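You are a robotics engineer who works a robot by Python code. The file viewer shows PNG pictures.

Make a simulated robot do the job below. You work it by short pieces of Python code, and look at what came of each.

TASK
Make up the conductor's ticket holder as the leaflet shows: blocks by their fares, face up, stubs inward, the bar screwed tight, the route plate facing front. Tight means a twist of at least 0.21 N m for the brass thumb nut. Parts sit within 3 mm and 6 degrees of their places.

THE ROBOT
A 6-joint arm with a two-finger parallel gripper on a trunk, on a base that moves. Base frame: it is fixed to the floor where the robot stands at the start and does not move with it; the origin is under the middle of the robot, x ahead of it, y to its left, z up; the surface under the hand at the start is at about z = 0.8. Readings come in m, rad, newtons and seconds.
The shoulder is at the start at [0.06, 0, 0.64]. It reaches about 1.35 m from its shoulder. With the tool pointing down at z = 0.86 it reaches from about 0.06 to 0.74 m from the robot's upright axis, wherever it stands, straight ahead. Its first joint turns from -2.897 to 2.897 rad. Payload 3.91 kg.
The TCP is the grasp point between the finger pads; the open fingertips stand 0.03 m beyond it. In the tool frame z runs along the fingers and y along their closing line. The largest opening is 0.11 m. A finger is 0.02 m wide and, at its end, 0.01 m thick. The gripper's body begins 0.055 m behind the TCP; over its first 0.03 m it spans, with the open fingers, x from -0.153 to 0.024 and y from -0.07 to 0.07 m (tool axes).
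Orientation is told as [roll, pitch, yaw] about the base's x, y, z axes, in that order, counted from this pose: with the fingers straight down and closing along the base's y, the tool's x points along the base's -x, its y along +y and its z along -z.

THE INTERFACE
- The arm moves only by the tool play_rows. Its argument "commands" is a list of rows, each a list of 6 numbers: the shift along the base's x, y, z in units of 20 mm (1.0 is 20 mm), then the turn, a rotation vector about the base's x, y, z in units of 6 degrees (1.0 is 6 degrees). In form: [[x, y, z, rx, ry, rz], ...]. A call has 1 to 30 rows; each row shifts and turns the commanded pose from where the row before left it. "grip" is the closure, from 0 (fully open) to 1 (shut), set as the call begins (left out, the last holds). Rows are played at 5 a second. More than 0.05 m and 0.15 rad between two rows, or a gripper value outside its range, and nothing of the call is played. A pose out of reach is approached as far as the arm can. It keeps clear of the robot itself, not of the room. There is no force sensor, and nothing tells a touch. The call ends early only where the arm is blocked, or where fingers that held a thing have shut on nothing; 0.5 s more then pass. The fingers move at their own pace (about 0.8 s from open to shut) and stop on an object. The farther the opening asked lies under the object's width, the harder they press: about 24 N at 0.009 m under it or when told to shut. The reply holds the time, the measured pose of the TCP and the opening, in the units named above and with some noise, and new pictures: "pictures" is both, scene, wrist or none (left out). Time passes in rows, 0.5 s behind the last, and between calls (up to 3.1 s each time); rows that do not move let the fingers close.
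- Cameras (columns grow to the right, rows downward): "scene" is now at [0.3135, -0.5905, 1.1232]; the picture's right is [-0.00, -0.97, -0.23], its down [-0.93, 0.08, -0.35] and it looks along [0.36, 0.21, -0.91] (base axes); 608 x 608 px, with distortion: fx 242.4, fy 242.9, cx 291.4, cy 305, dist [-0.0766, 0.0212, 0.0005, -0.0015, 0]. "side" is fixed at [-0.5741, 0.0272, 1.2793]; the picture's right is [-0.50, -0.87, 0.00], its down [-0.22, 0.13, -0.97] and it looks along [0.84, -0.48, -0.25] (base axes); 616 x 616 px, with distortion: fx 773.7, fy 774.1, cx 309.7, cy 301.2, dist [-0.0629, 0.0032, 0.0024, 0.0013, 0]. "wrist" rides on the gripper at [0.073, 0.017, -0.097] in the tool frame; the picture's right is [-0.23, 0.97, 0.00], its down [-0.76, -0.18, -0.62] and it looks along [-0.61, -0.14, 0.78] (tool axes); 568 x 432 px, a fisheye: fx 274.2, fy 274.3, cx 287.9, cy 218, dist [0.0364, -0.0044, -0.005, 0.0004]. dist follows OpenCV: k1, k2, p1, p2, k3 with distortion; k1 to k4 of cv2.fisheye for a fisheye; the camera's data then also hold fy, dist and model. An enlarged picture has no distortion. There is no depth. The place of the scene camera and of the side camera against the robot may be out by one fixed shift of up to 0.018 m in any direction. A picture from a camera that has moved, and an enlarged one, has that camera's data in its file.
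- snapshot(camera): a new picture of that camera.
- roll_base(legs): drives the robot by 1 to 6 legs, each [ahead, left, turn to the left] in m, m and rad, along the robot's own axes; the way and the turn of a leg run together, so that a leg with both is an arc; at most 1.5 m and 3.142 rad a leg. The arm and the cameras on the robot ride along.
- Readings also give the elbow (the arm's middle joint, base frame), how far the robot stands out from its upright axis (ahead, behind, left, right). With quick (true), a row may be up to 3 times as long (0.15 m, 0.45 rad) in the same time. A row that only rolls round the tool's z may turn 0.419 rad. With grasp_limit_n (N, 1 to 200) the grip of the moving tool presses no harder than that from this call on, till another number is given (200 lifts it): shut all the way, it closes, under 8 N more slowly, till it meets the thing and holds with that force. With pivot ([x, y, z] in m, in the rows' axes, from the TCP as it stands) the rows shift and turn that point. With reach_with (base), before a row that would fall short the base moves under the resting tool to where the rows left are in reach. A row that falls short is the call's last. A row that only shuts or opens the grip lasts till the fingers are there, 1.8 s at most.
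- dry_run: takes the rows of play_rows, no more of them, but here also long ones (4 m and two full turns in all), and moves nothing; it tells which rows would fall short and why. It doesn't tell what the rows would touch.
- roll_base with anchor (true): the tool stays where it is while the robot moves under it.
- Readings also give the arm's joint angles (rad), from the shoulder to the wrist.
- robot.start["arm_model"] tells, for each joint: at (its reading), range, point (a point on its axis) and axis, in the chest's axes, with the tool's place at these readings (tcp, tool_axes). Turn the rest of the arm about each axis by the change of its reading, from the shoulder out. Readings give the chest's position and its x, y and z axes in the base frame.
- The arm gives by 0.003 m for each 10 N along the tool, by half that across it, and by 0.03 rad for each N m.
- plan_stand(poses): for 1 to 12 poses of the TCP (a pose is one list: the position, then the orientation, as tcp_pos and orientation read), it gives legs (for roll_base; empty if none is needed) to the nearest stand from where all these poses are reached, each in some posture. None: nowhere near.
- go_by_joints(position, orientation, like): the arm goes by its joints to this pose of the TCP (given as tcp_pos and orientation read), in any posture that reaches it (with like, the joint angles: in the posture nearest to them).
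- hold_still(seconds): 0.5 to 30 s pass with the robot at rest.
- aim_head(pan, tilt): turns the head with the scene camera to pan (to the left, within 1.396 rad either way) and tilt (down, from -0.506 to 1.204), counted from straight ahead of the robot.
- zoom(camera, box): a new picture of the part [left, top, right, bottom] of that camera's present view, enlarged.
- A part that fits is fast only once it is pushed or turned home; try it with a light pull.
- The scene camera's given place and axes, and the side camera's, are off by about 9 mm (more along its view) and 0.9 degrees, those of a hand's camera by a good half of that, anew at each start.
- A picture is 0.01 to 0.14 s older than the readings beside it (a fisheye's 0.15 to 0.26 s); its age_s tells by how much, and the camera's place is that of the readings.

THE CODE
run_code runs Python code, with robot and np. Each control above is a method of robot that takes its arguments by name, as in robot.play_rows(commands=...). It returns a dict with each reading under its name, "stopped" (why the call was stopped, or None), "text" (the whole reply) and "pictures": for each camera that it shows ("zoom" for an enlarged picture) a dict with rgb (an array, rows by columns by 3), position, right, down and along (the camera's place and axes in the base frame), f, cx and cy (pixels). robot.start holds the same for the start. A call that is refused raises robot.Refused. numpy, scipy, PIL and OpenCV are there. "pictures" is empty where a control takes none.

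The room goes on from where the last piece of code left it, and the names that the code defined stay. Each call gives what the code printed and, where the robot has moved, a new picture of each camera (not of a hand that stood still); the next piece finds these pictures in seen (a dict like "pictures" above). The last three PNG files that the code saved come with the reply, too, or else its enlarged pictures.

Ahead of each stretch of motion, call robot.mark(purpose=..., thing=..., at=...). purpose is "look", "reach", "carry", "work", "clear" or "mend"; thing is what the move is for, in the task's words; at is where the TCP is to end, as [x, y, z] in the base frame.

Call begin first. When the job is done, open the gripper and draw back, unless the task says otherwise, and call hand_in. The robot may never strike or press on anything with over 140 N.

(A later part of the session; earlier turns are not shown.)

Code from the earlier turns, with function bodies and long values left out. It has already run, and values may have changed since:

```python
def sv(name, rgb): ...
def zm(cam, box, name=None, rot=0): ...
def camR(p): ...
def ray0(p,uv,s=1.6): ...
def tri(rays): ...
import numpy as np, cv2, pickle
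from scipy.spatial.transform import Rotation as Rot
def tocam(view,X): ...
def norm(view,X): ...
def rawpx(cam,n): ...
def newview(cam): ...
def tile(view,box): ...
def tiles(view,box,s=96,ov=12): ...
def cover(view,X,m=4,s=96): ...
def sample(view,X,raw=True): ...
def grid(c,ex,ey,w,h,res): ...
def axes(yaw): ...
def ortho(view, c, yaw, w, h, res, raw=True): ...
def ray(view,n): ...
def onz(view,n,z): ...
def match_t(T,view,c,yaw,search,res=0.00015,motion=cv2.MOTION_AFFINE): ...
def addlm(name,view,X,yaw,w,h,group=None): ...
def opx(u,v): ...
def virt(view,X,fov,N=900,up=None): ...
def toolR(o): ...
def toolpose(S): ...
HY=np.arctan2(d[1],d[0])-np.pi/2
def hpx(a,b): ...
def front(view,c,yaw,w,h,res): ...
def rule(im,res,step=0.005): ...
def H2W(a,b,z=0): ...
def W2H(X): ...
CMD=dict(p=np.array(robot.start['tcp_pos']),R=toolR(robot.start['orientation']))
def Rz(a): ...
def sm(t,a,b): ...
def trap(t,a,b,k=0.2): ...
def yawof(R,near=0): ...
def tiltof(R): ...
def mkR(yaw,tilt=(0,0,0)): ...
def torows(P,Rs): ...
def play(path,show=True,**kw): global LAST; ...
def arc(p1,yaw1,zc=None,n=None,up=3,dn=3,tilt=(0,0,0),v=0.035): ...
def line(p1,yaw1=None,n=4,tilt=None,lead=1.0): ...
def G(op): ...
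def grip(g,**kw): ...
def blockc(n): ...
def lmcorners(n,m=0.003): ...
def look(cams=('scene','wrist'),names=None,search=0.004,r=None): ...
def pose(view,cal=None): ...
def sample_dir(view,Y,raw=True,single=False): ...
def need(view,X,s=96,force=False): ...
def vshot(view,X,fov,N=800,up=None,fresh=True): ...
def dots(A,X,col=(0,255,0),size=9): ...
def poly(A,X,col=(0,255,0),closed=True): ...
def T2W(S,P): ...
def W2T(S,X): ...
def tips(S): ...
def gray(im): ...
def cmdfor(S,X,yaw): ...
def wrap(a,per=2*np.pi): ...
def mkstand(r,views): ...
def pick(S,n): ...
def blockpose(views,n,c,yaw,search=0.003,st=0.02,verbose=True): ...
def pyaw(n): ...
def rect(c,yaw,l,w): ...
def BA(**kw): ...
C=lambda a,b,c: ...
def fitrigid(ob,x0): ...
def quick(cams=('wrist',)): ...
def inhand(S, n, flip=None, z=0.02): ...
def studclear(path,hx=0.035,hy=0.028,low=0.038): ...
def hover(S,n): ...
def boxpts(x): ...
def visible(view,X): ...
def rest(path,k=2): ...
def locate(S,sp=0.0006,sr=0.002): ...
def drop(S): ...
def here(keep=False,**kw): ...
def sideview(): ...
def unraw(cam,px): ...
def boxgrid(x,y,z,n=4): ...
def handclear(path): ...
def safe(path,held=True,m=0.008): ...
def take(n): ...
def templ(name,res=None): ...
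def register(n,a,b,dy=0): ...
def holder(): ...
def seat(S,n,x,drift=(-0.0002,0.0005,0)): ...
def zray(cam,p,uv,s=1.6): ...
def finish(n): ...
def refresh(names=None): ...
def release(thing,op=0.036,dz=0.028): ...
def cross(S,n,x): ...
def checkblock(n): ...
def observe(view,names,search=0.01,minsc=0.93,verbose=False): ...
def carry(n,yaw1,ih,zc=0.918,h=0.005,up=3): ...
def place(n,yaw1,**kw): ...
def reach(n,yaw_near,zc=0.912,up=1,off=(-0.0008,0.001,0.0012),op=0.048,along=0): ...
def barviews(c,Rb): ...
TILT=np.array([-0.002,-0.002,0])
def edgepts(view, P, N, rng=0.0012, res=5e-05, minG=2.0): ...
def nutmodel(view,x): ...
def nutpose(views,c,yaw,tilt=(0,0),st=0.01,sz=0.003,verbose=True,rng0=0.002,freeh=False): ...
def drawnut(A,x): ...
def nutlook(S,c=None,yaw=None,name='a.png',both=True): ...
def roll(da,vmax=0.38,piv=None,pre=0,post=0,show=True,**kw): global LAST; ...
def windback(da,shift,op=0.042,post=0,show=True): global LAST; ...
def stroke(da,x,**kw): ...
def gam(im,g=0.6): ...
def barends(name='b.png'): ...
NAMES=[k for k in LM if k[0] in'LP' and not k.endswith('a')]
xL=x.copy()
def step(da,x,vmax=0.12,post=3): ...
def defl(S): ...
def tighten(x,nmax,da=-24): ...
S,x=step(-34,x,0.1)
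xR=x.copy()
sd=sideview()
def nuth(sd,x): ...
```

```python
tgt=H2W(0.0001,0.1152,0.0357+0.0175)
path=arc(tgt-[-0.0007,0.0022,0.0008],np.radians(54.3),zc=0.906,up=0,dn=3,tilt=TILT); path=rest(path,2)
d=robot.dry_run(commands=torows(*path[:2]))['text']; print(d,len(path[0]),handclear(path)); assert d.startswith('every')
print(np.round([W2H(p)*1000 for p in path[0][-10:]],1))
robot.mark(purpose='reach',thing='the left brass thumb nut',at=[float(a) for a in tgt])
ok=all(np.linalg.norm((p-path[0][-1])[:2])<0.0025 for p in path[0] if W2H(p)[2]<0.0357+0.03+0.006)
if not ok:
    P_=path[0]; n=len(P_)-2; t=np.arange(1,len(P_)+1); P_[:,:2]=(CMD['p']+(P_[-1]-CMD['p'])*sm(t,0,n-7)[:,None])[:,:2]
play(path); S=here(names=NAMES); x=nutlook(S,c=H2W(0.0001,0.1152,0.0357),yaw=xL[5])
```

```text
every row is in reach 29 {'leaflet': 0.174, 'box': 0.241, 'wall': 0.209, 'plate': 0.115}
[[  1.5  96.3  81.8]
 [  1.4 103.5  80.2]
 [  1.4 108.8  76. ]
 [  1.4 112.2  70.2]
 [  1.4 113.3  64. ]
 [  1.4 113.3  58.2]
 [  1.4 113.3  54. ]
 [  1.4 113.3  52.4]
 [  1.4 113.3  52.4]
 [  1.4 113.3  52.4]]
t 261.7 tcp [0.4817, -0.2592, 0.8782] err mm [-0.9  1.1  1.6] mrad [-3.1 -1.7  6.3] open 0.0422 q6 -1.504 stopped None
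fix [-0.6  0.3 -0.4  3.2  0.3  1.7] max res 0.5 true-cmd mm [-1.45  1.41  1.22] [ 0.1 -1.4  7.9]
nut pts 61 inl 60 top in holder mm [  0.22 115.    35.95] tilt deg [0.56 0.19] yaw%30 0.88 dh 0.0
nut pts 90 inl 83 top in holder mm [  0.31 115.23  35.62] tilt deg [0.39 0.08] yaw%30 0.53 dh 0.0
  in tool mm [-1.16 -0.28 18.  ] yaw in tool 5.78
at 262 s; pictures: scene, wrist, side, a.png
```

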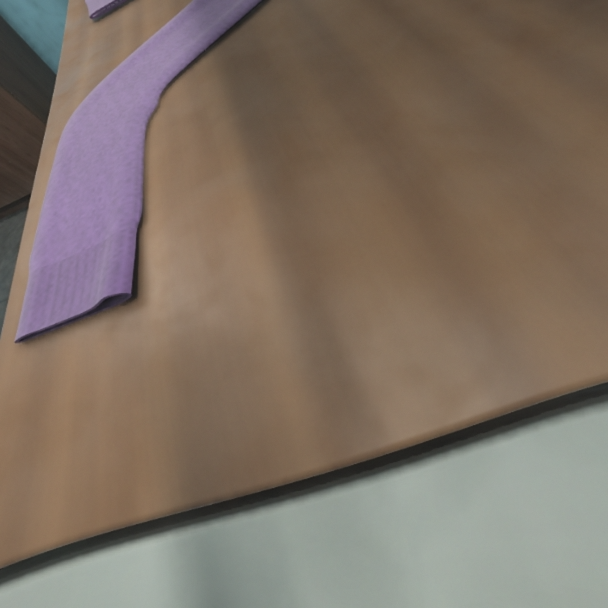

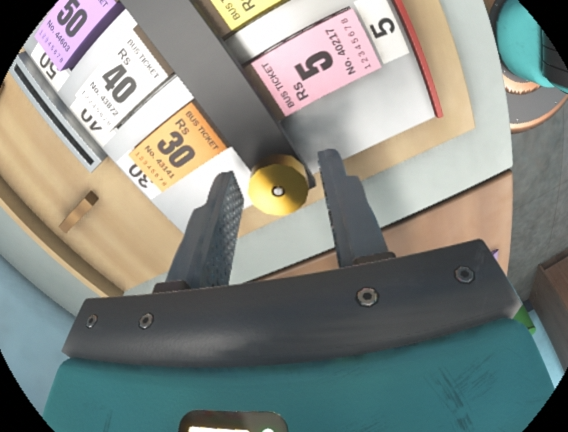

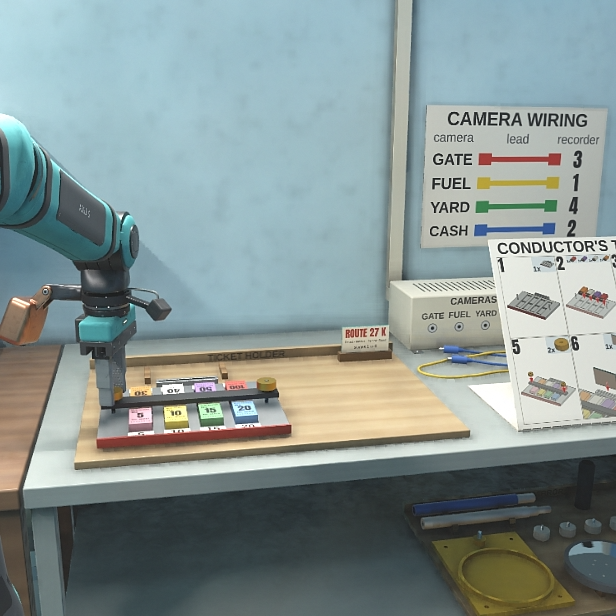

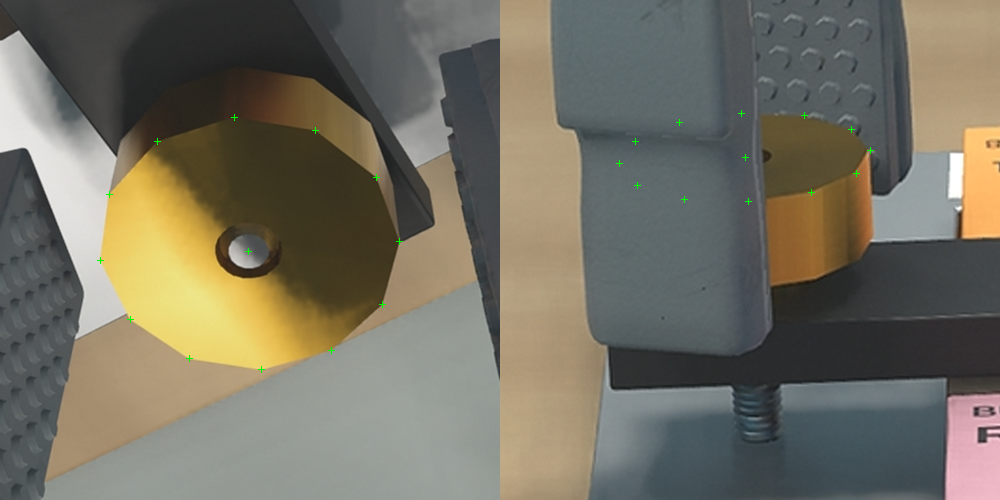

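```python
_roll=roll; PIV=np.array([-0.001,-0.0002,0])
def roll(da,**kw): return _roll(da,piv=CMD['R']@PIV,**kw)
robot.mark(purpose='work',thing='the left brass thumb nut',at=[float(a) for a in H2W(0,0.115,0.053)])
grip(1.0)
S,x=step(-75,x,0.12); print(nuth(sideview(),np.r_[xL[:3],0,0,x[5]]))
S,x=step(-24,x,0.1); print(nuth(sideview(),np.r_[xL[:3],0,0,x[5]]))
```

```text
t 262.7 tcp [0.4819, -0.2593, 0.8781] err mm [-0.7  1.   1.5] mrad [-1.7 -1.5  6.3] open 0.029 q6 -1.504 stopped None
t 266.0 yaw -20.7 err mm [-0.2  0.9  0.4] mrad [-0.5  4.  17.3] open 0.0286 q6 -0.204 stopped None
fix [-0.8  0.2  0.5  0.5  0.5  1.5] max res 1.9 true-cmd mm [-0.96  1.1   0.93] [ 0.1  4.5 18.8]
nut pts 64 inl 60 top in holder mm [  0.18 115.1   35.79] tilt deg [0.19 0.18] yaw%30 0.3 dh 0.0
nut pts 127 inl 103 top in holder mm [  0.27 115.12  35.57] tilt deg [ 0.01 -0.  ] yaw%30 0.27 dh 0.0
  in tool mm [-0.6  -0.03 17.75] yaw in tool -10.1
  dz mm -0.05 slip deg 14.7
bar underside L,R mm [np.float64(11.45), np.float64(11.57)]
[np.float64(35.63), np.float64(35.63)]
t 267.7 yaw -44.7 err mm [-0.5  0.8  0.3] mrad [-3.7  4.8  5.1] open 0.0282 q6 0.23 stopped None
fix [-0.7  0.3  0.4  1.   0.3  0.1] max res 2.0 true-cmd mm [-1.11  1.1   0.75] [-2.7  5.1  5.2]
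nut pts 68 inl 63 top in holder mm [  0.2  115.13  35.73] tilt deg [-0.02  0.24] yaw%30 0.45 dh 0.0
nut pts 115 inl 94 top in holder mm [  0.23 115.12  35.59] tilt deg [-0.25 -0.  ] yaw%30 0.27 dh 0.0
  in tool mm [-0.61 -0.07 17.55] yaw in tool 14.67
  dz mm 0.02 slip deg 24.0
bar underside L,R mm [np.float64(11.45), np.float64(11.57)]
[np.float64(35.66), np.float64(35.62)]
at 268 s; pictures: scene, wrist, side, a.png, b.png
```

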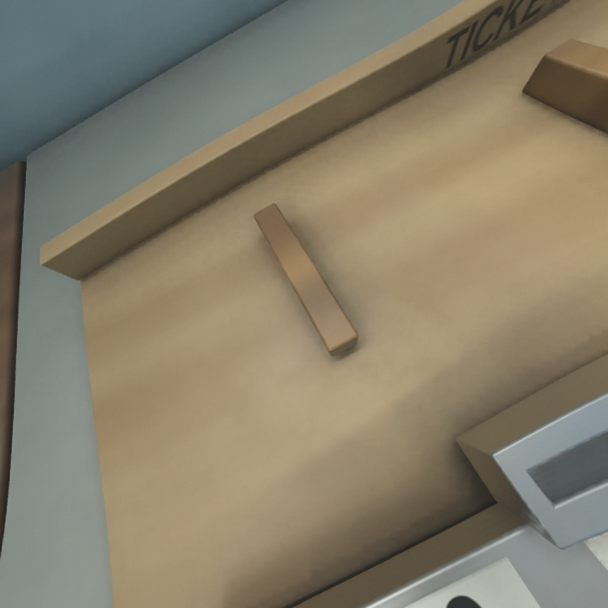

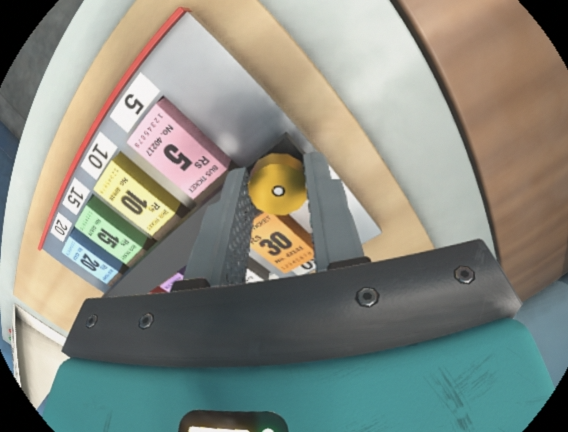

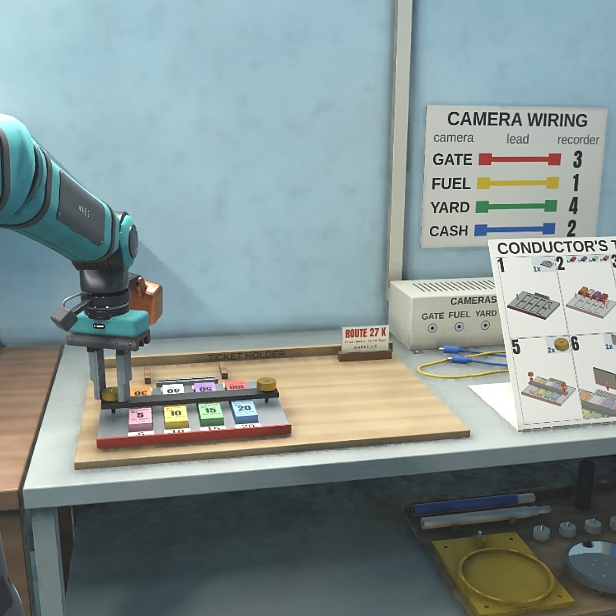

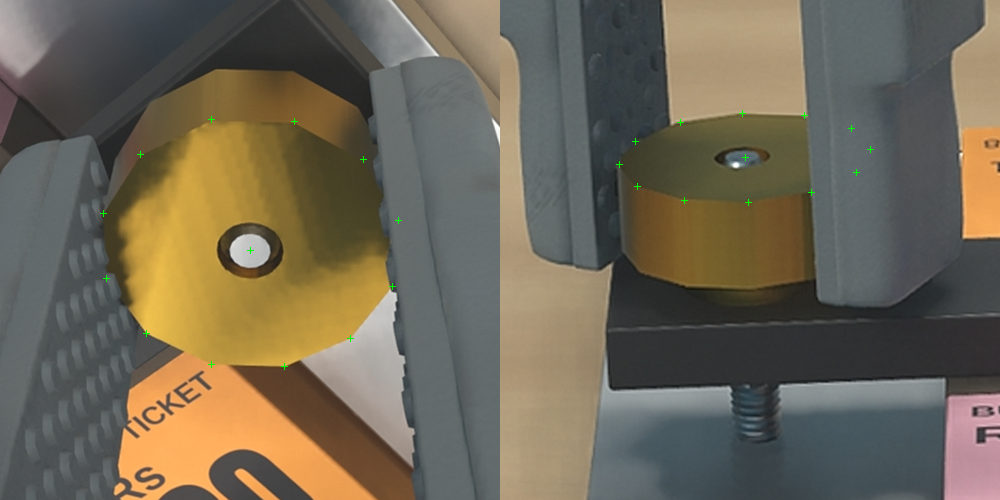

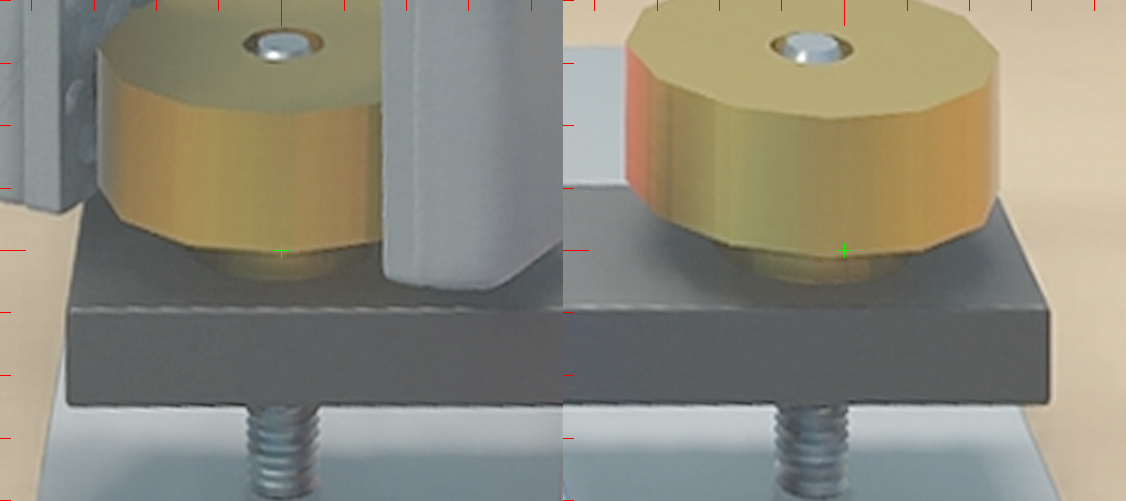

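```python
PIV=np.array([-0.0006,0,0])
S,x=step(-12,x,0.03); print(nuth(sideview(),np.r_[xL[:3],0,0,x[5]]))
```

```text
t 270.2 yaw -56.7 err mm [-0.5  0.9  0.3] mrad [ 1.4 10.1 16.6] open 0.0277 q6 0.429 stopped None
fix [-0.8  0.4  0.5 -0.7  0.4 -0.3] max res 1.4 true-cmd mm [-1.21  1.24  0.78] [ 0.7 10.4 16.3]
nut pts 61 inl 55 top in holder mm [  0.13 115.2   35.82] tilt deg [0.04 0.14] yaw%30 0.04 dh 0.0
nut pts 96 inl 74 top in holder mm [  0.15 115.19  35.63] tilt deg [-0.68  0.05] yaw%30 29.79 dh 0.0
  in tool mm [-0.78 -0.02 17.55] yaw in tool -4.44
  dz mm 0.03 slip deg 11.5
bar underside L,R mm [np.float64(11.45), np.float64(11.57)]
[np.float64(35.65), np.float64(35.61)]
at 270 s; pictures: scene, wrist, side, a.png, b.png
```

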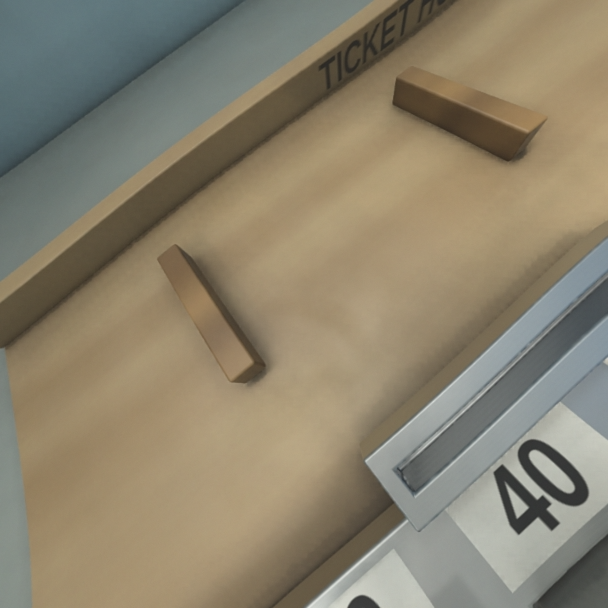

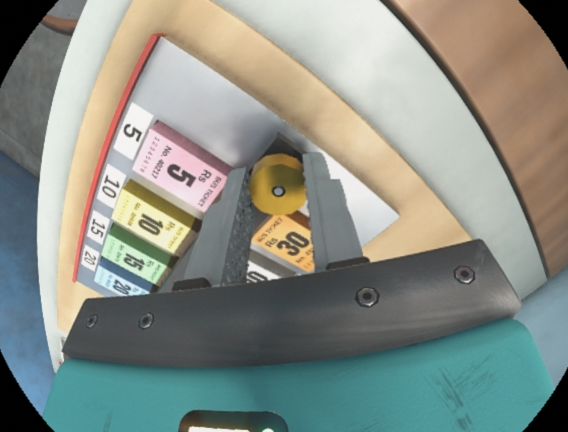

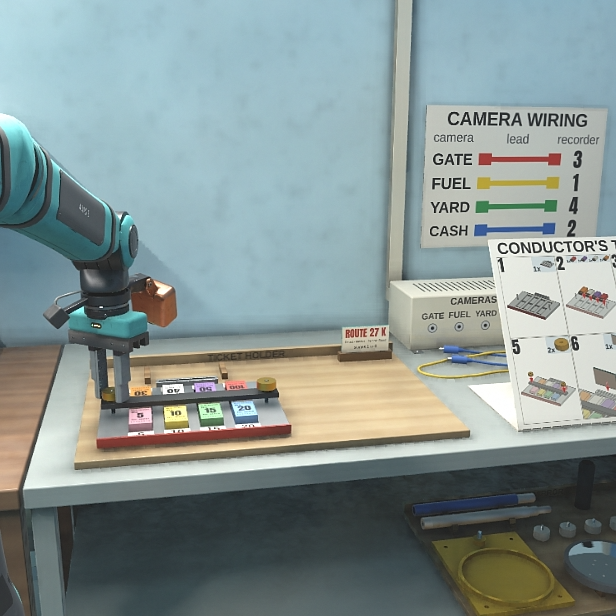

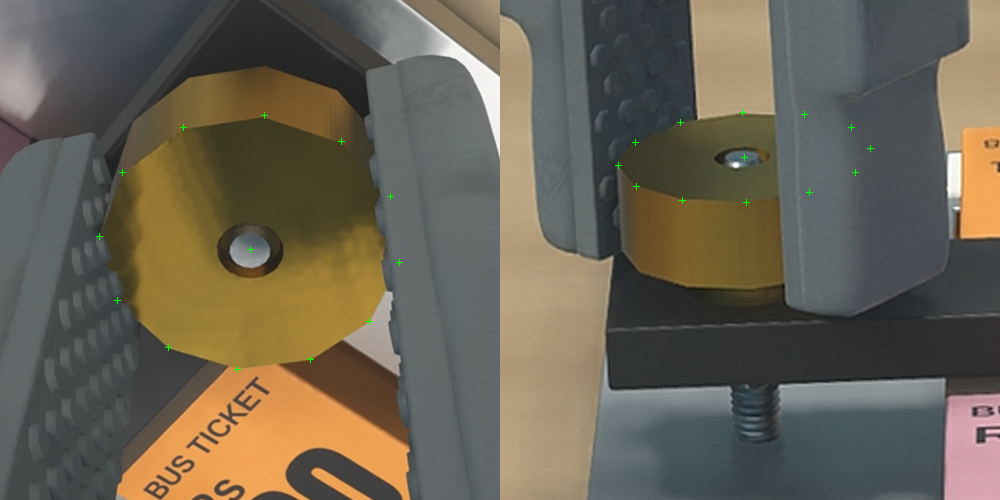

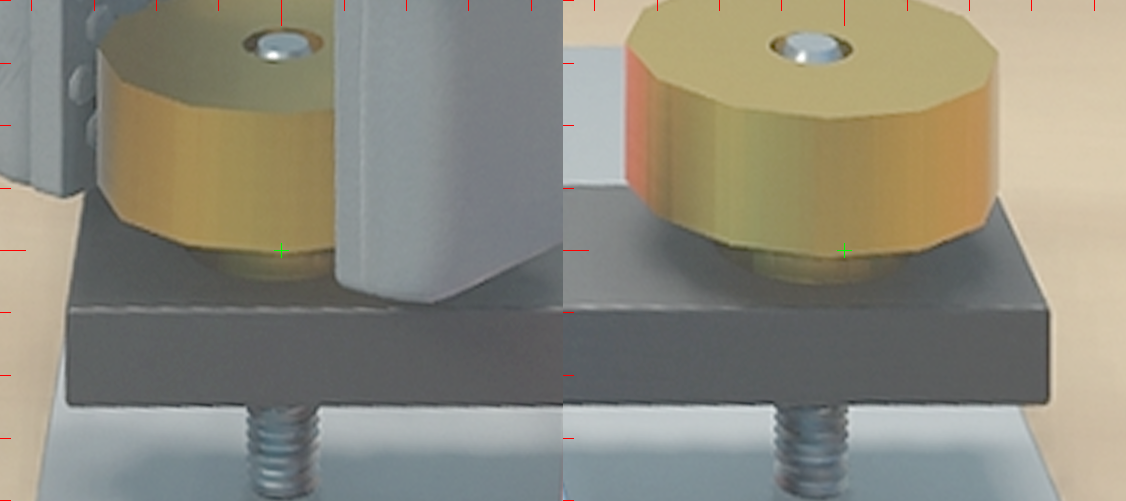

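```python
y0=x[5]
roll(np.radians(18),vmax=0.06,post=3)
S=here(names=NAMES); w=S['views']['wrist']; vshot(w,x[:3],0.05,100)
for g in(0,8,16): xx=nutpose([w],x[:3],y0+np.radians(g),sz=0.0003,st=0.002)
barends()
```

```text
t 272.3 yaw -38.7 err mm [-1.3  0.3  1.4] mrad [-0.8  8.1 -2.6] open 0.0288 q6 0.134 stopped None
fix [-0.6  1.4 -0.6 -0.1  1.5 -3.2] max res 2.2 true-cmd mm [-1.89  1.75  0.82] [-0.8  9.6 -5.8]
nut pts 66 inl 63 top in holder mm [  0.22 115.11  35.76] tilt deg [0.05 0.05] yaw%30 0.27 dh 0.0
nut pts 66 inl 63 top in holder mm [  0.22 115.11  35.76] tilt deg [0.05 0.05] yaw%30 0.27 dh 0.0
nut pts 64 inl 61 top in holder mm [  0.21 115.11  35.78] tilt deg [0.03 0.07] yaw%30 0.34 dh 0.0
bar underside L,R mm [np.float64(11.45), np.float64(11.57)]
at 272 s; pictures: scene, wrist, side, b.png
```

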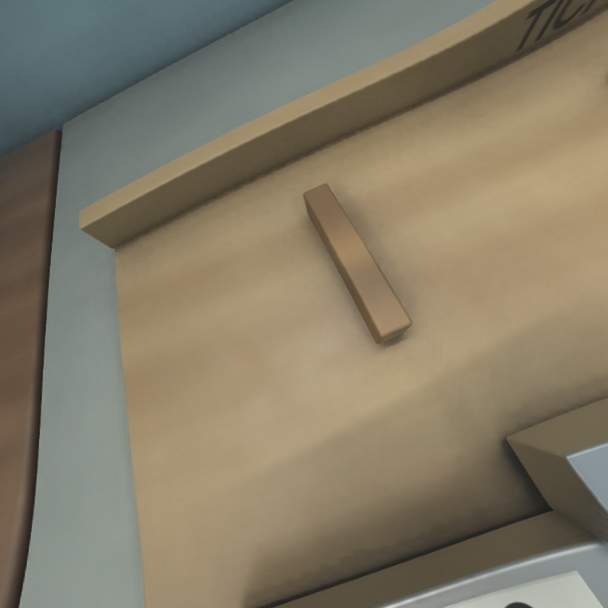

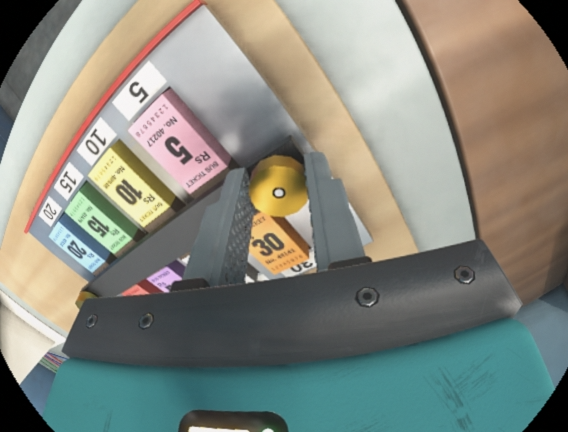

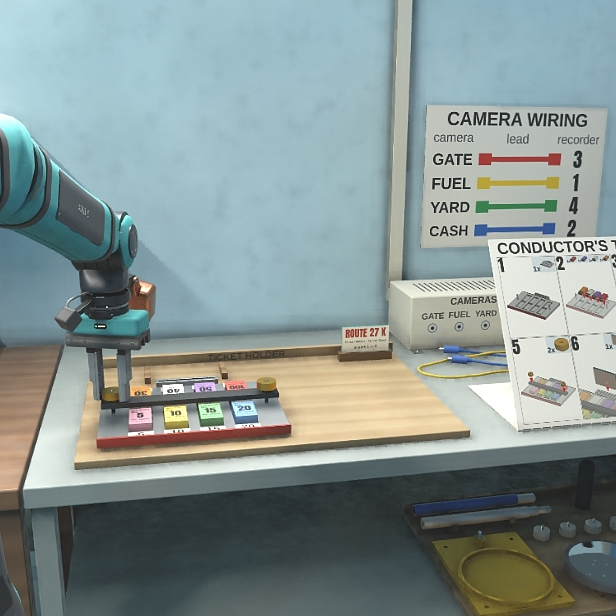

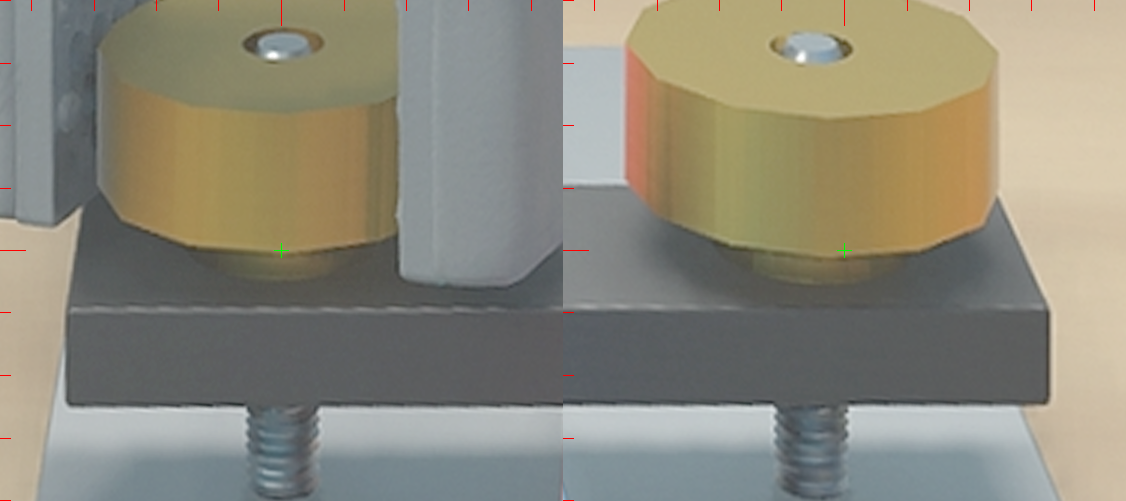

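```python
sd=sideview(); w=S['views']['wrist']
cover(sd,[H2W(0,0.135,0.04),H2W(-0.015,-0.135,0.005)],s=96)
cover(w,[H2W(a,b,0.0195) for a in(-0.016,0.016) for b in(-0.1,0,0.13)],s=96)
u,v=axes(HY)
def edge_profile(view,a,z,dirn,ys,rng=0.0012):
    P=np.array([H2W(a,b,z) for b in ys]); off,ok=edgepts(view,P,np.tile(dirn,(len(P),1)),rng,minG=1.0); return np.where(ok,off*1000,np.nan)
ys=np.linspace(0.128,-0.128,65)
import warnings; warnings.simplefilter('ignore')
def binned(o): return np.round([np.nanmedian(o[i:i+8]) for i in range(0,64,8)],2)
print('y',np.round([ys[i:i+8].mean()*1000 for i in range(0,64,8)]))
print('side bottom front',binned(edge_profile(sd,-0.0129,0.0116,[0,0,1.],ys)))
print('side top back    ',binned(edge_profile(sd,0.0129,0.0196,[0,0,1.],ys)))
print('wrist top back   ',binned(edge_profile(w,0.0129,0.0196,u,ys,0.0016)))
print('wrist bottom front',binned(edge_profile(w,-0.0129,0.0116,u,ys,0.0016)))
print(W2H(pose(w)[1]))
i1=rule(gam(ortho(w,H2W(0,0,0.0196),HY,0.29,0.06,0.0002)[0]),0.0002); i2=rule(gam(front(sd,H2W(-0.0129,0,0.0196),HY,0.29,0.06,0.0002)),0.0002)
sv('a.png',np.vstack([i1,i2]))
sv('b.png',gam(vshot(w,H2W(-0.013,0.075,0.0115),0.04,900)[0]))
```

```text
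y [ 114.   82.   50.   18.  -14.  -46.  -78. -110.]
side bottom front [-0.13 -0.18 -0.22 -0.19 -0.16 -0.15 -0.02 -0.01]
side top back     [  nan -0.47 -0.52 -0.5  -0.45 -0.45 -0.36 -0.35]
wrist top back    [ 0.62  0.56  0.35 -0.6   0.59  0.13 -0.29   nan]
wrist bottom front [-0.68 -0.53 -0.46 -0.34 -0.18 -0.16  0.01  0.09]
[-0.0577  0.1596  0.1469]
at 272 s; pictures: a.png, b.png
```

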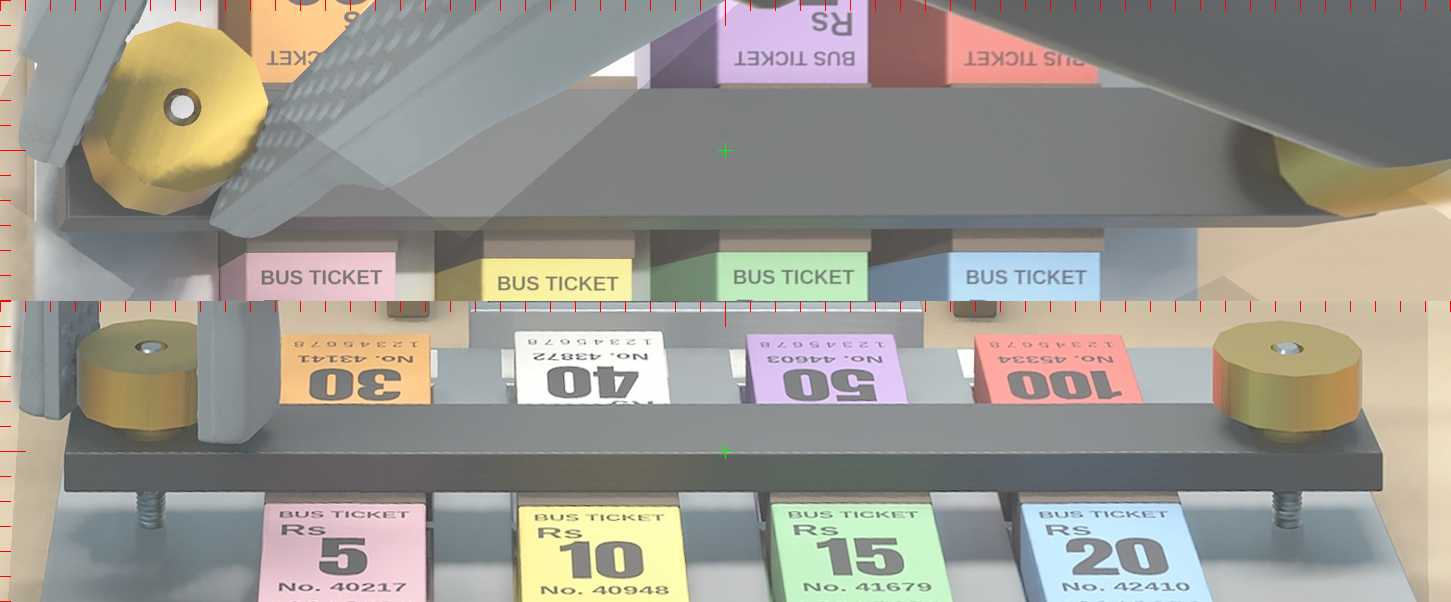

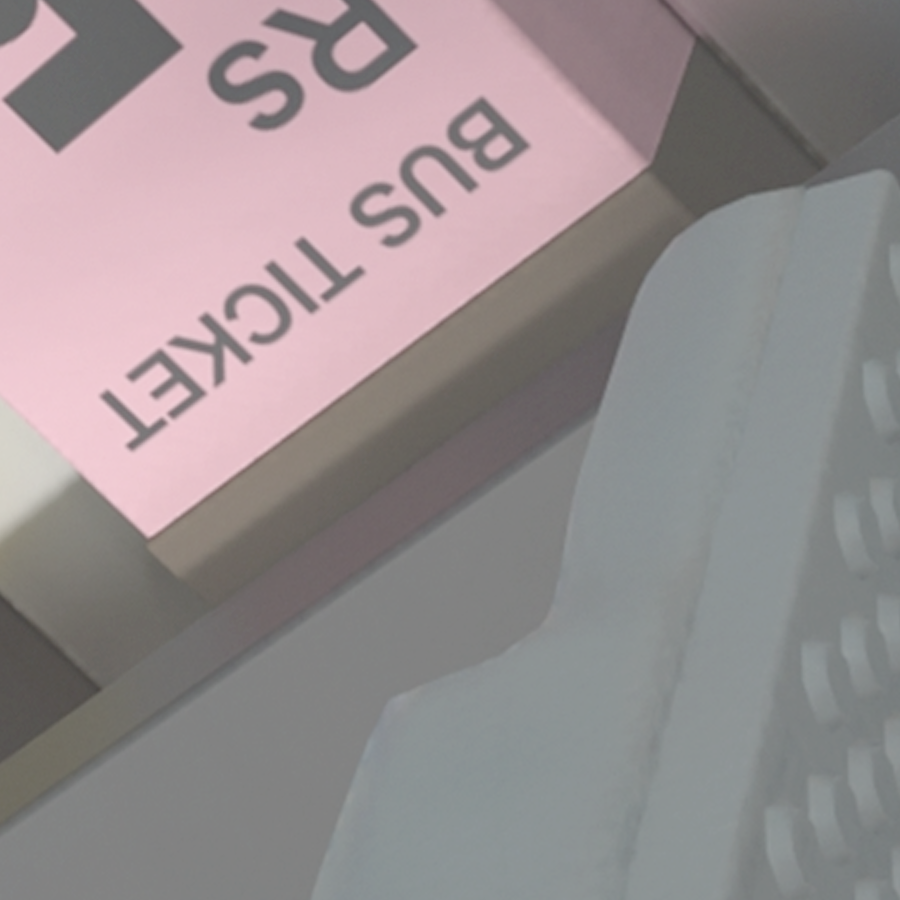

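```python
def tonut(side,yaw,purpose,off=(-0.0012,0.0013,0.001)):
    b=0.1152 if side=='L' else -0.1148
    tgt=H2W(0.00015,b,0.0356+0.0172); p1=tgt-off; p0=CMD['p']; y0=CMD['yaw']; t0=tiltof(CMD['R'])
    m=int(np.ceil(max(abs(yaw-y0)/0.146/0.84,10))); n=m+4; t=np.arange(1,n+1)
    P_=p0+(p1-p0)*sm(t,0,min(m,max(10,m-3)))[:,None]; P_[:,2]=p0[2]+(0.906-p0[2])*sm(t,0,3)+(p1[2]-0.906)*sm(t,n-6,n)
    path=rest((P_,[mkR(y0+(yaw-y0)*a,t0) for a in trap(t,0,m,0.16)],yaw),2)
    d=robot.dry_run(commands=torows(*path[:2]))['text']; assert d.startswith('every'),d
    robot.mark(purpose=purpose,thing=f"the {'left' if side=='L' else 'right'} brass thumb nut",at=[float(a) for a in tgt])
    play(path); return here(names=NAMES)
xL=np.r_[H2W(0.0002,0.11515,0.0356),0,0,np.radians(0.3),0]
release('the left brass thumb nut',op=0.042,dz=0.026)
S=tonut('R',np.radians(-165),'mend'); x=nutlook(S,c=xR[:3],yaw=xR[5])
PIV=W2T(S,x[:3])*[1,1,0]
grip(1.0)
def probe(da,x,vmax=0.08,ref=None):
    roll(np.radians(da),vmax=vmax,post=3)
    S=here(names=NAMES); w=S['views']['wrist']; vshot(w,x[:3],0.05,100); best=None
    import io,contextlib
    for g in(0,10,20):
        f=io.StringIO()
        with contextlib.redirect_stdout(f): xx=nutpose([w],x[:3]+[0,0,da/360000],x[5]+np.radians(g),sz=0.0005,st=0.002)
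        k=int(f.getvalue().split('inl')[1].split()[0])
        if best is None or k>best[0]: best=(k,xx)
    x2=best[1]; h=nuth(sideview(),np.r_[x[:2],x2[2],0,0,x2[5]])
    print('  nut yaw%30',(np.degrees(x2[5])%30).round(1),'lag deg (mod 30)',((np.sign(da)*(da-np.degrees(x2[5]-x[5]))+5)%30-5).round(1),'height',h); barends()
    x2[:2]=x[:2]; return S,x2
S,x=probe(20,x,0.05)
```

```text
t 274.2 tcp [0.4816, -0.2578, 0.9037] err mm [-1.1  1.   1.1] mrad [-6.8  3.9  7.4] open 0.0418 q6 0.126 stopped None
t 279.0 tcp [0.4099, -0.4765, 0.8777] err mm [-2.3  1.7  1.7] mrad [ 4.  -1.6  7.8] open 0.0418 q6 1.929 stopped None
fix [ 1.3 -0.2 -0.1 -0.3 -1.3  1.3] max res 1.0 true-cmd mm [-1.03  1.53  1.57] [ 3.7 -2.9  9.1]
nut pts 68 inl 68 top in holder mm [  -0.01 -114.78   35.45] tilt deg [-0.07  0.05] yaw%30 23.1 dh -0.0
nut pts 117 inl 98 top in holder mm [  -0.05 -114.77   35.36] tilt deg [-0.21  0.17] yaw%30 23.1 dh -0.0
  in tool mm [-0.46  0.04 18.  ] yaw in tool 7.58
t 279.6 tcp [0.4102, -0.4765, 0.8775] err mm [-2.   1.7  1.5] mrad [ 4.  -1.6  7.8] open 0.0272 q6 1.93 stopped None
t 282.1 yaw -145.0 err mm [-2.1  1.6  1.6] mrad [ 6.8  0.4 -0.3] open 0.0272 q6 1.59 stopped None
fix [ 1.2 -0.3 -0.2 -1.2 -0.2 -0.2] max res 0.5 true-cmd mm [-0.87  1.32  1.37] [ 5.6  0.3 -0.5]
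  nut yaw%30 11.5 lag deg (mod 30) 1.6 height [np.float64(35.35), np.float64(35.49)]
bar underside L,R mm [np.float64(11.45), np.float64(11.56)]
at 282 s; pictures: scene, wrist, side, a.png, b.png
```

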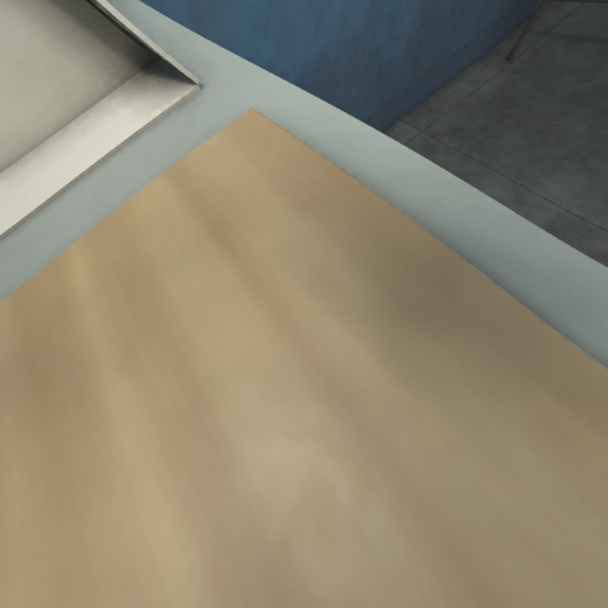

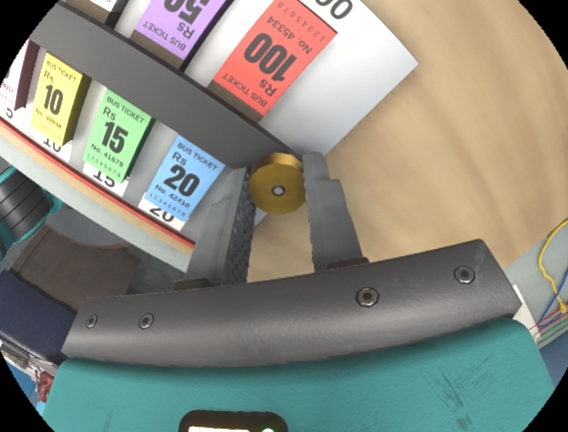

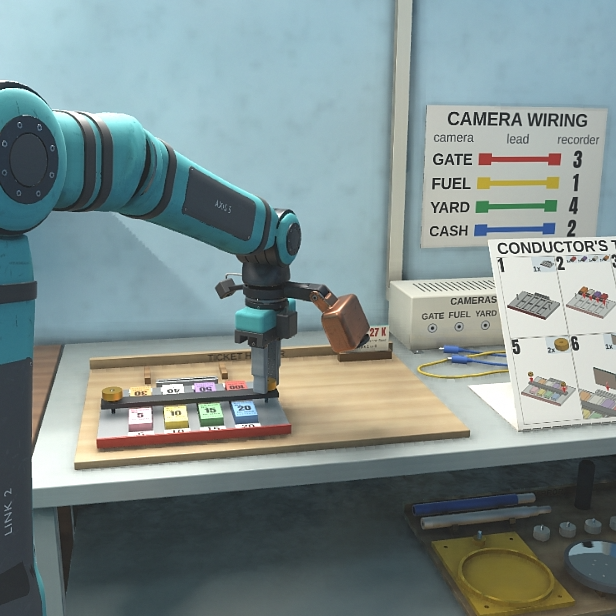

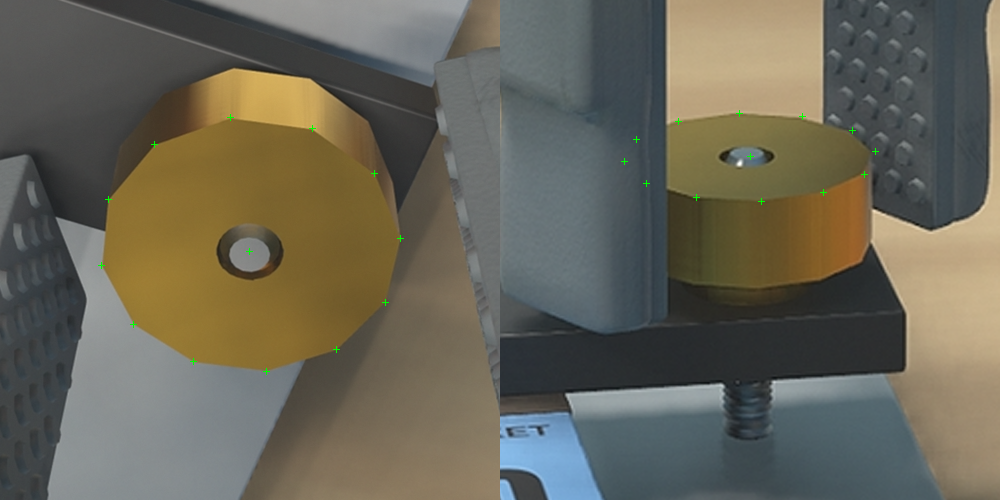

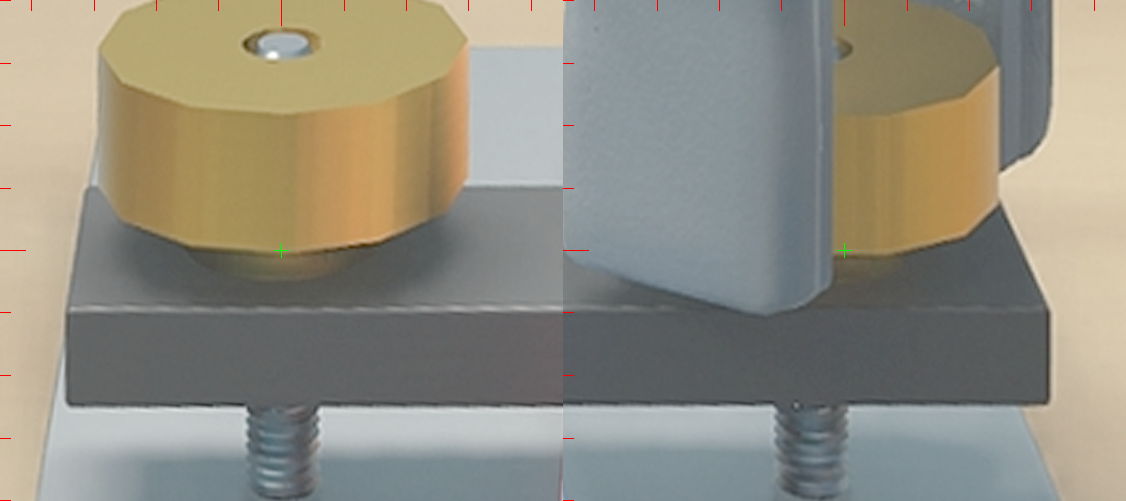

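```python
S,x=probe(250,x,0.3); xR=x.copy(); yawR=CMD['yaw']
release('the right brass thumb nut',op=0.042,dz=0.026)
S=tonut('L',np.radians(127),'mend'); x=nutlook(S,c=xL[:3],yaw=xL[5])
PIV=W2T(S,x[:3])*[1,1,0]
robot.mark(purpose='work',thing='the left brass thumb nut',at=[float(a) for a in H2W(0,0.115,0.053)])
grip(1.0)
S,x=probe(-20,x,0.07)
```

```text
t 286.4 yaw 105.0 err mm [-2.1  2.   2.2] mrad [ 1.4 -3.3 11.4] open 0.0272 q6 -2.784 stopped None
fix [ 0.7 -0.7  0.2 -0.8  1.3 -1.5] max res 1.0 true-cmd mm [-1.35  1.3   2.36] [ 0.6 -2.   9.9]
  nut yaw%30 22.0 lag deg (mod 30) -0.5 height [np.float64(36.08), np.float64(36.01)]
bar underside L,R mm [np.float64(11.37), np.float64(12.22)]
t 288.3 tcp [0.4104, -0.4782, 0.9019] err mm [-1.6  0.6 -0.1] mrad [ 2.8 -0.9 11.4] open 0.0423 q6 -2.784 stopped None
t 291.5 tcp [0.4831, -0.2567, 0.8769] err mm [-0.   2.7  0.9] mrad [-3.2 -4.4  8.4] open 0.0423 q6 -2.772 stopped None
fix [-0.2 -0.8  0.5 -0.7 -1.  -1.7] max res 1.5 true-cmd mm [-0.27  1.88  1.38] [-3.9 -5.4  6.7]
nut pts 63 inl 62 top in holder mm [  0.11 115.06  35.79] tilt deg [ 0.02 -0.23] yaw%30 0.46 dh 0.0
nut pts 121 inl 97 top in holder mm [  0.02 115.22  35.55] tilt deg [ 0.03 -0.17] yaw%30 0.54 dh 0.0
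  in tool mm [-0.39  1.19 17.62] yaw in tool -6.85
t 292.1 tcp [0.4825, -0.2594, 0.8788] err mm [-0.6  0.   2.8] mrad [ 0.6 -2.8  8.4] open 0.0274 q6 -2.772 stopped None
t 294.0 yaw 107.0 err mm [-0.6  0.4  2.8] mrad [-2.8  0.5 16.5] open 0.0274 q6 -2.431 stopped None
fix [-0.6  1.  -1.5  1.2  1.   3.8] max res 0.6 true-cmd mm [-1.15  1.45  1.26] [-1.5  1.5 20.3]
  nut yaw%30 11.3 lag deg (mod 30) 0.8 height [np.float64(35.67), np.float64(35.49)]
bar underside L,R mm [np.float64(11.45), np.float64(12.25)]
at 294 s; pictures: scene, wrist, side, a.png, b.png
```

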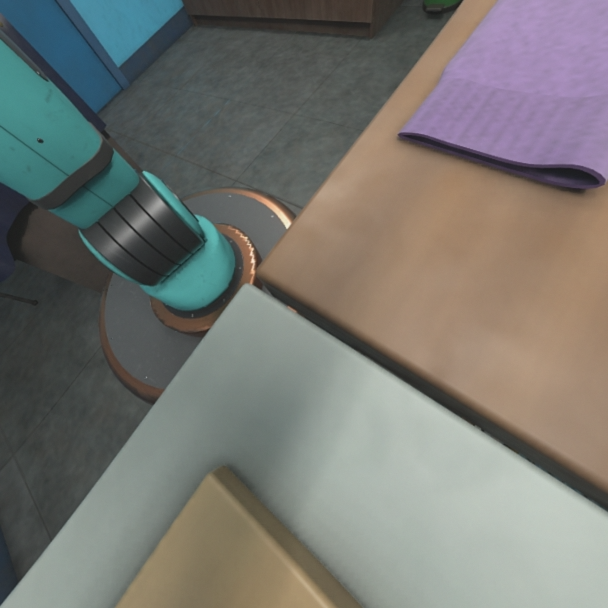

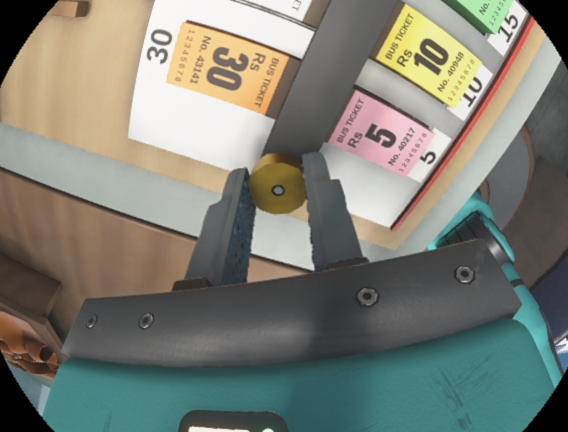

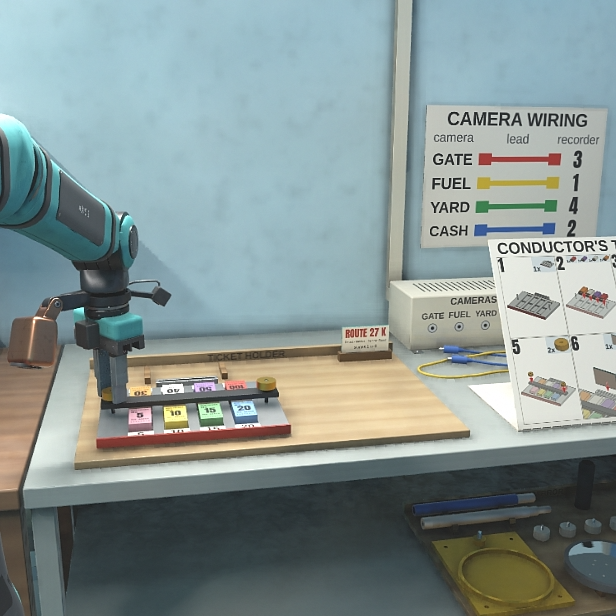

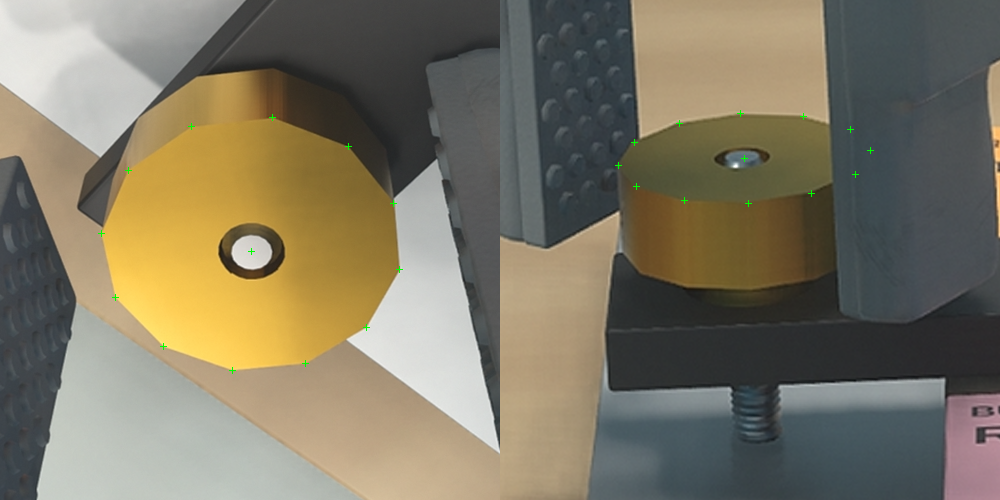

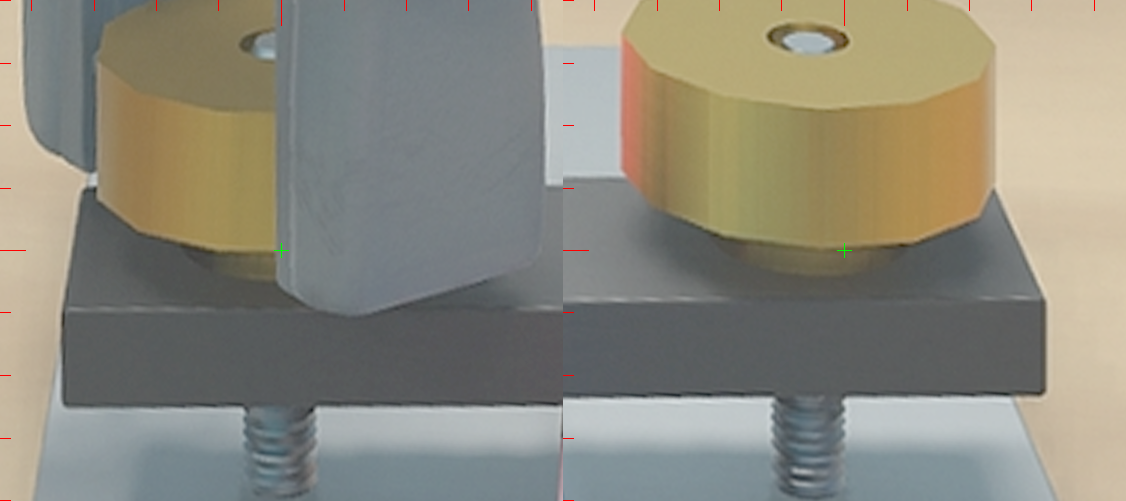

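```python
S,x=probe(-24,x,0.08)
```

```text
t 296.1 yaw 83.0 err mm [-0.7  0.6  2.7] mrad [-1.5 -1.6 16.4] open 0.0286 q6 -2.016 stopped None
fix [-0.6  0.9 -1.5  4.2 -1.4  3.8] max res 2.0 true-cmd mm [-1.3   1.55  1.24] [ 2.7 -3.1 20.2]
  nut yaw%30 27.7 lag deg (mod 30) 10.4 height [np.float64(35.87), np.float64(35.42)]
bar underside L,R mm [np.float64(11.46), np.float64(12.27)]
at 296 s; pictures: scene, wrist, side, b.png
```

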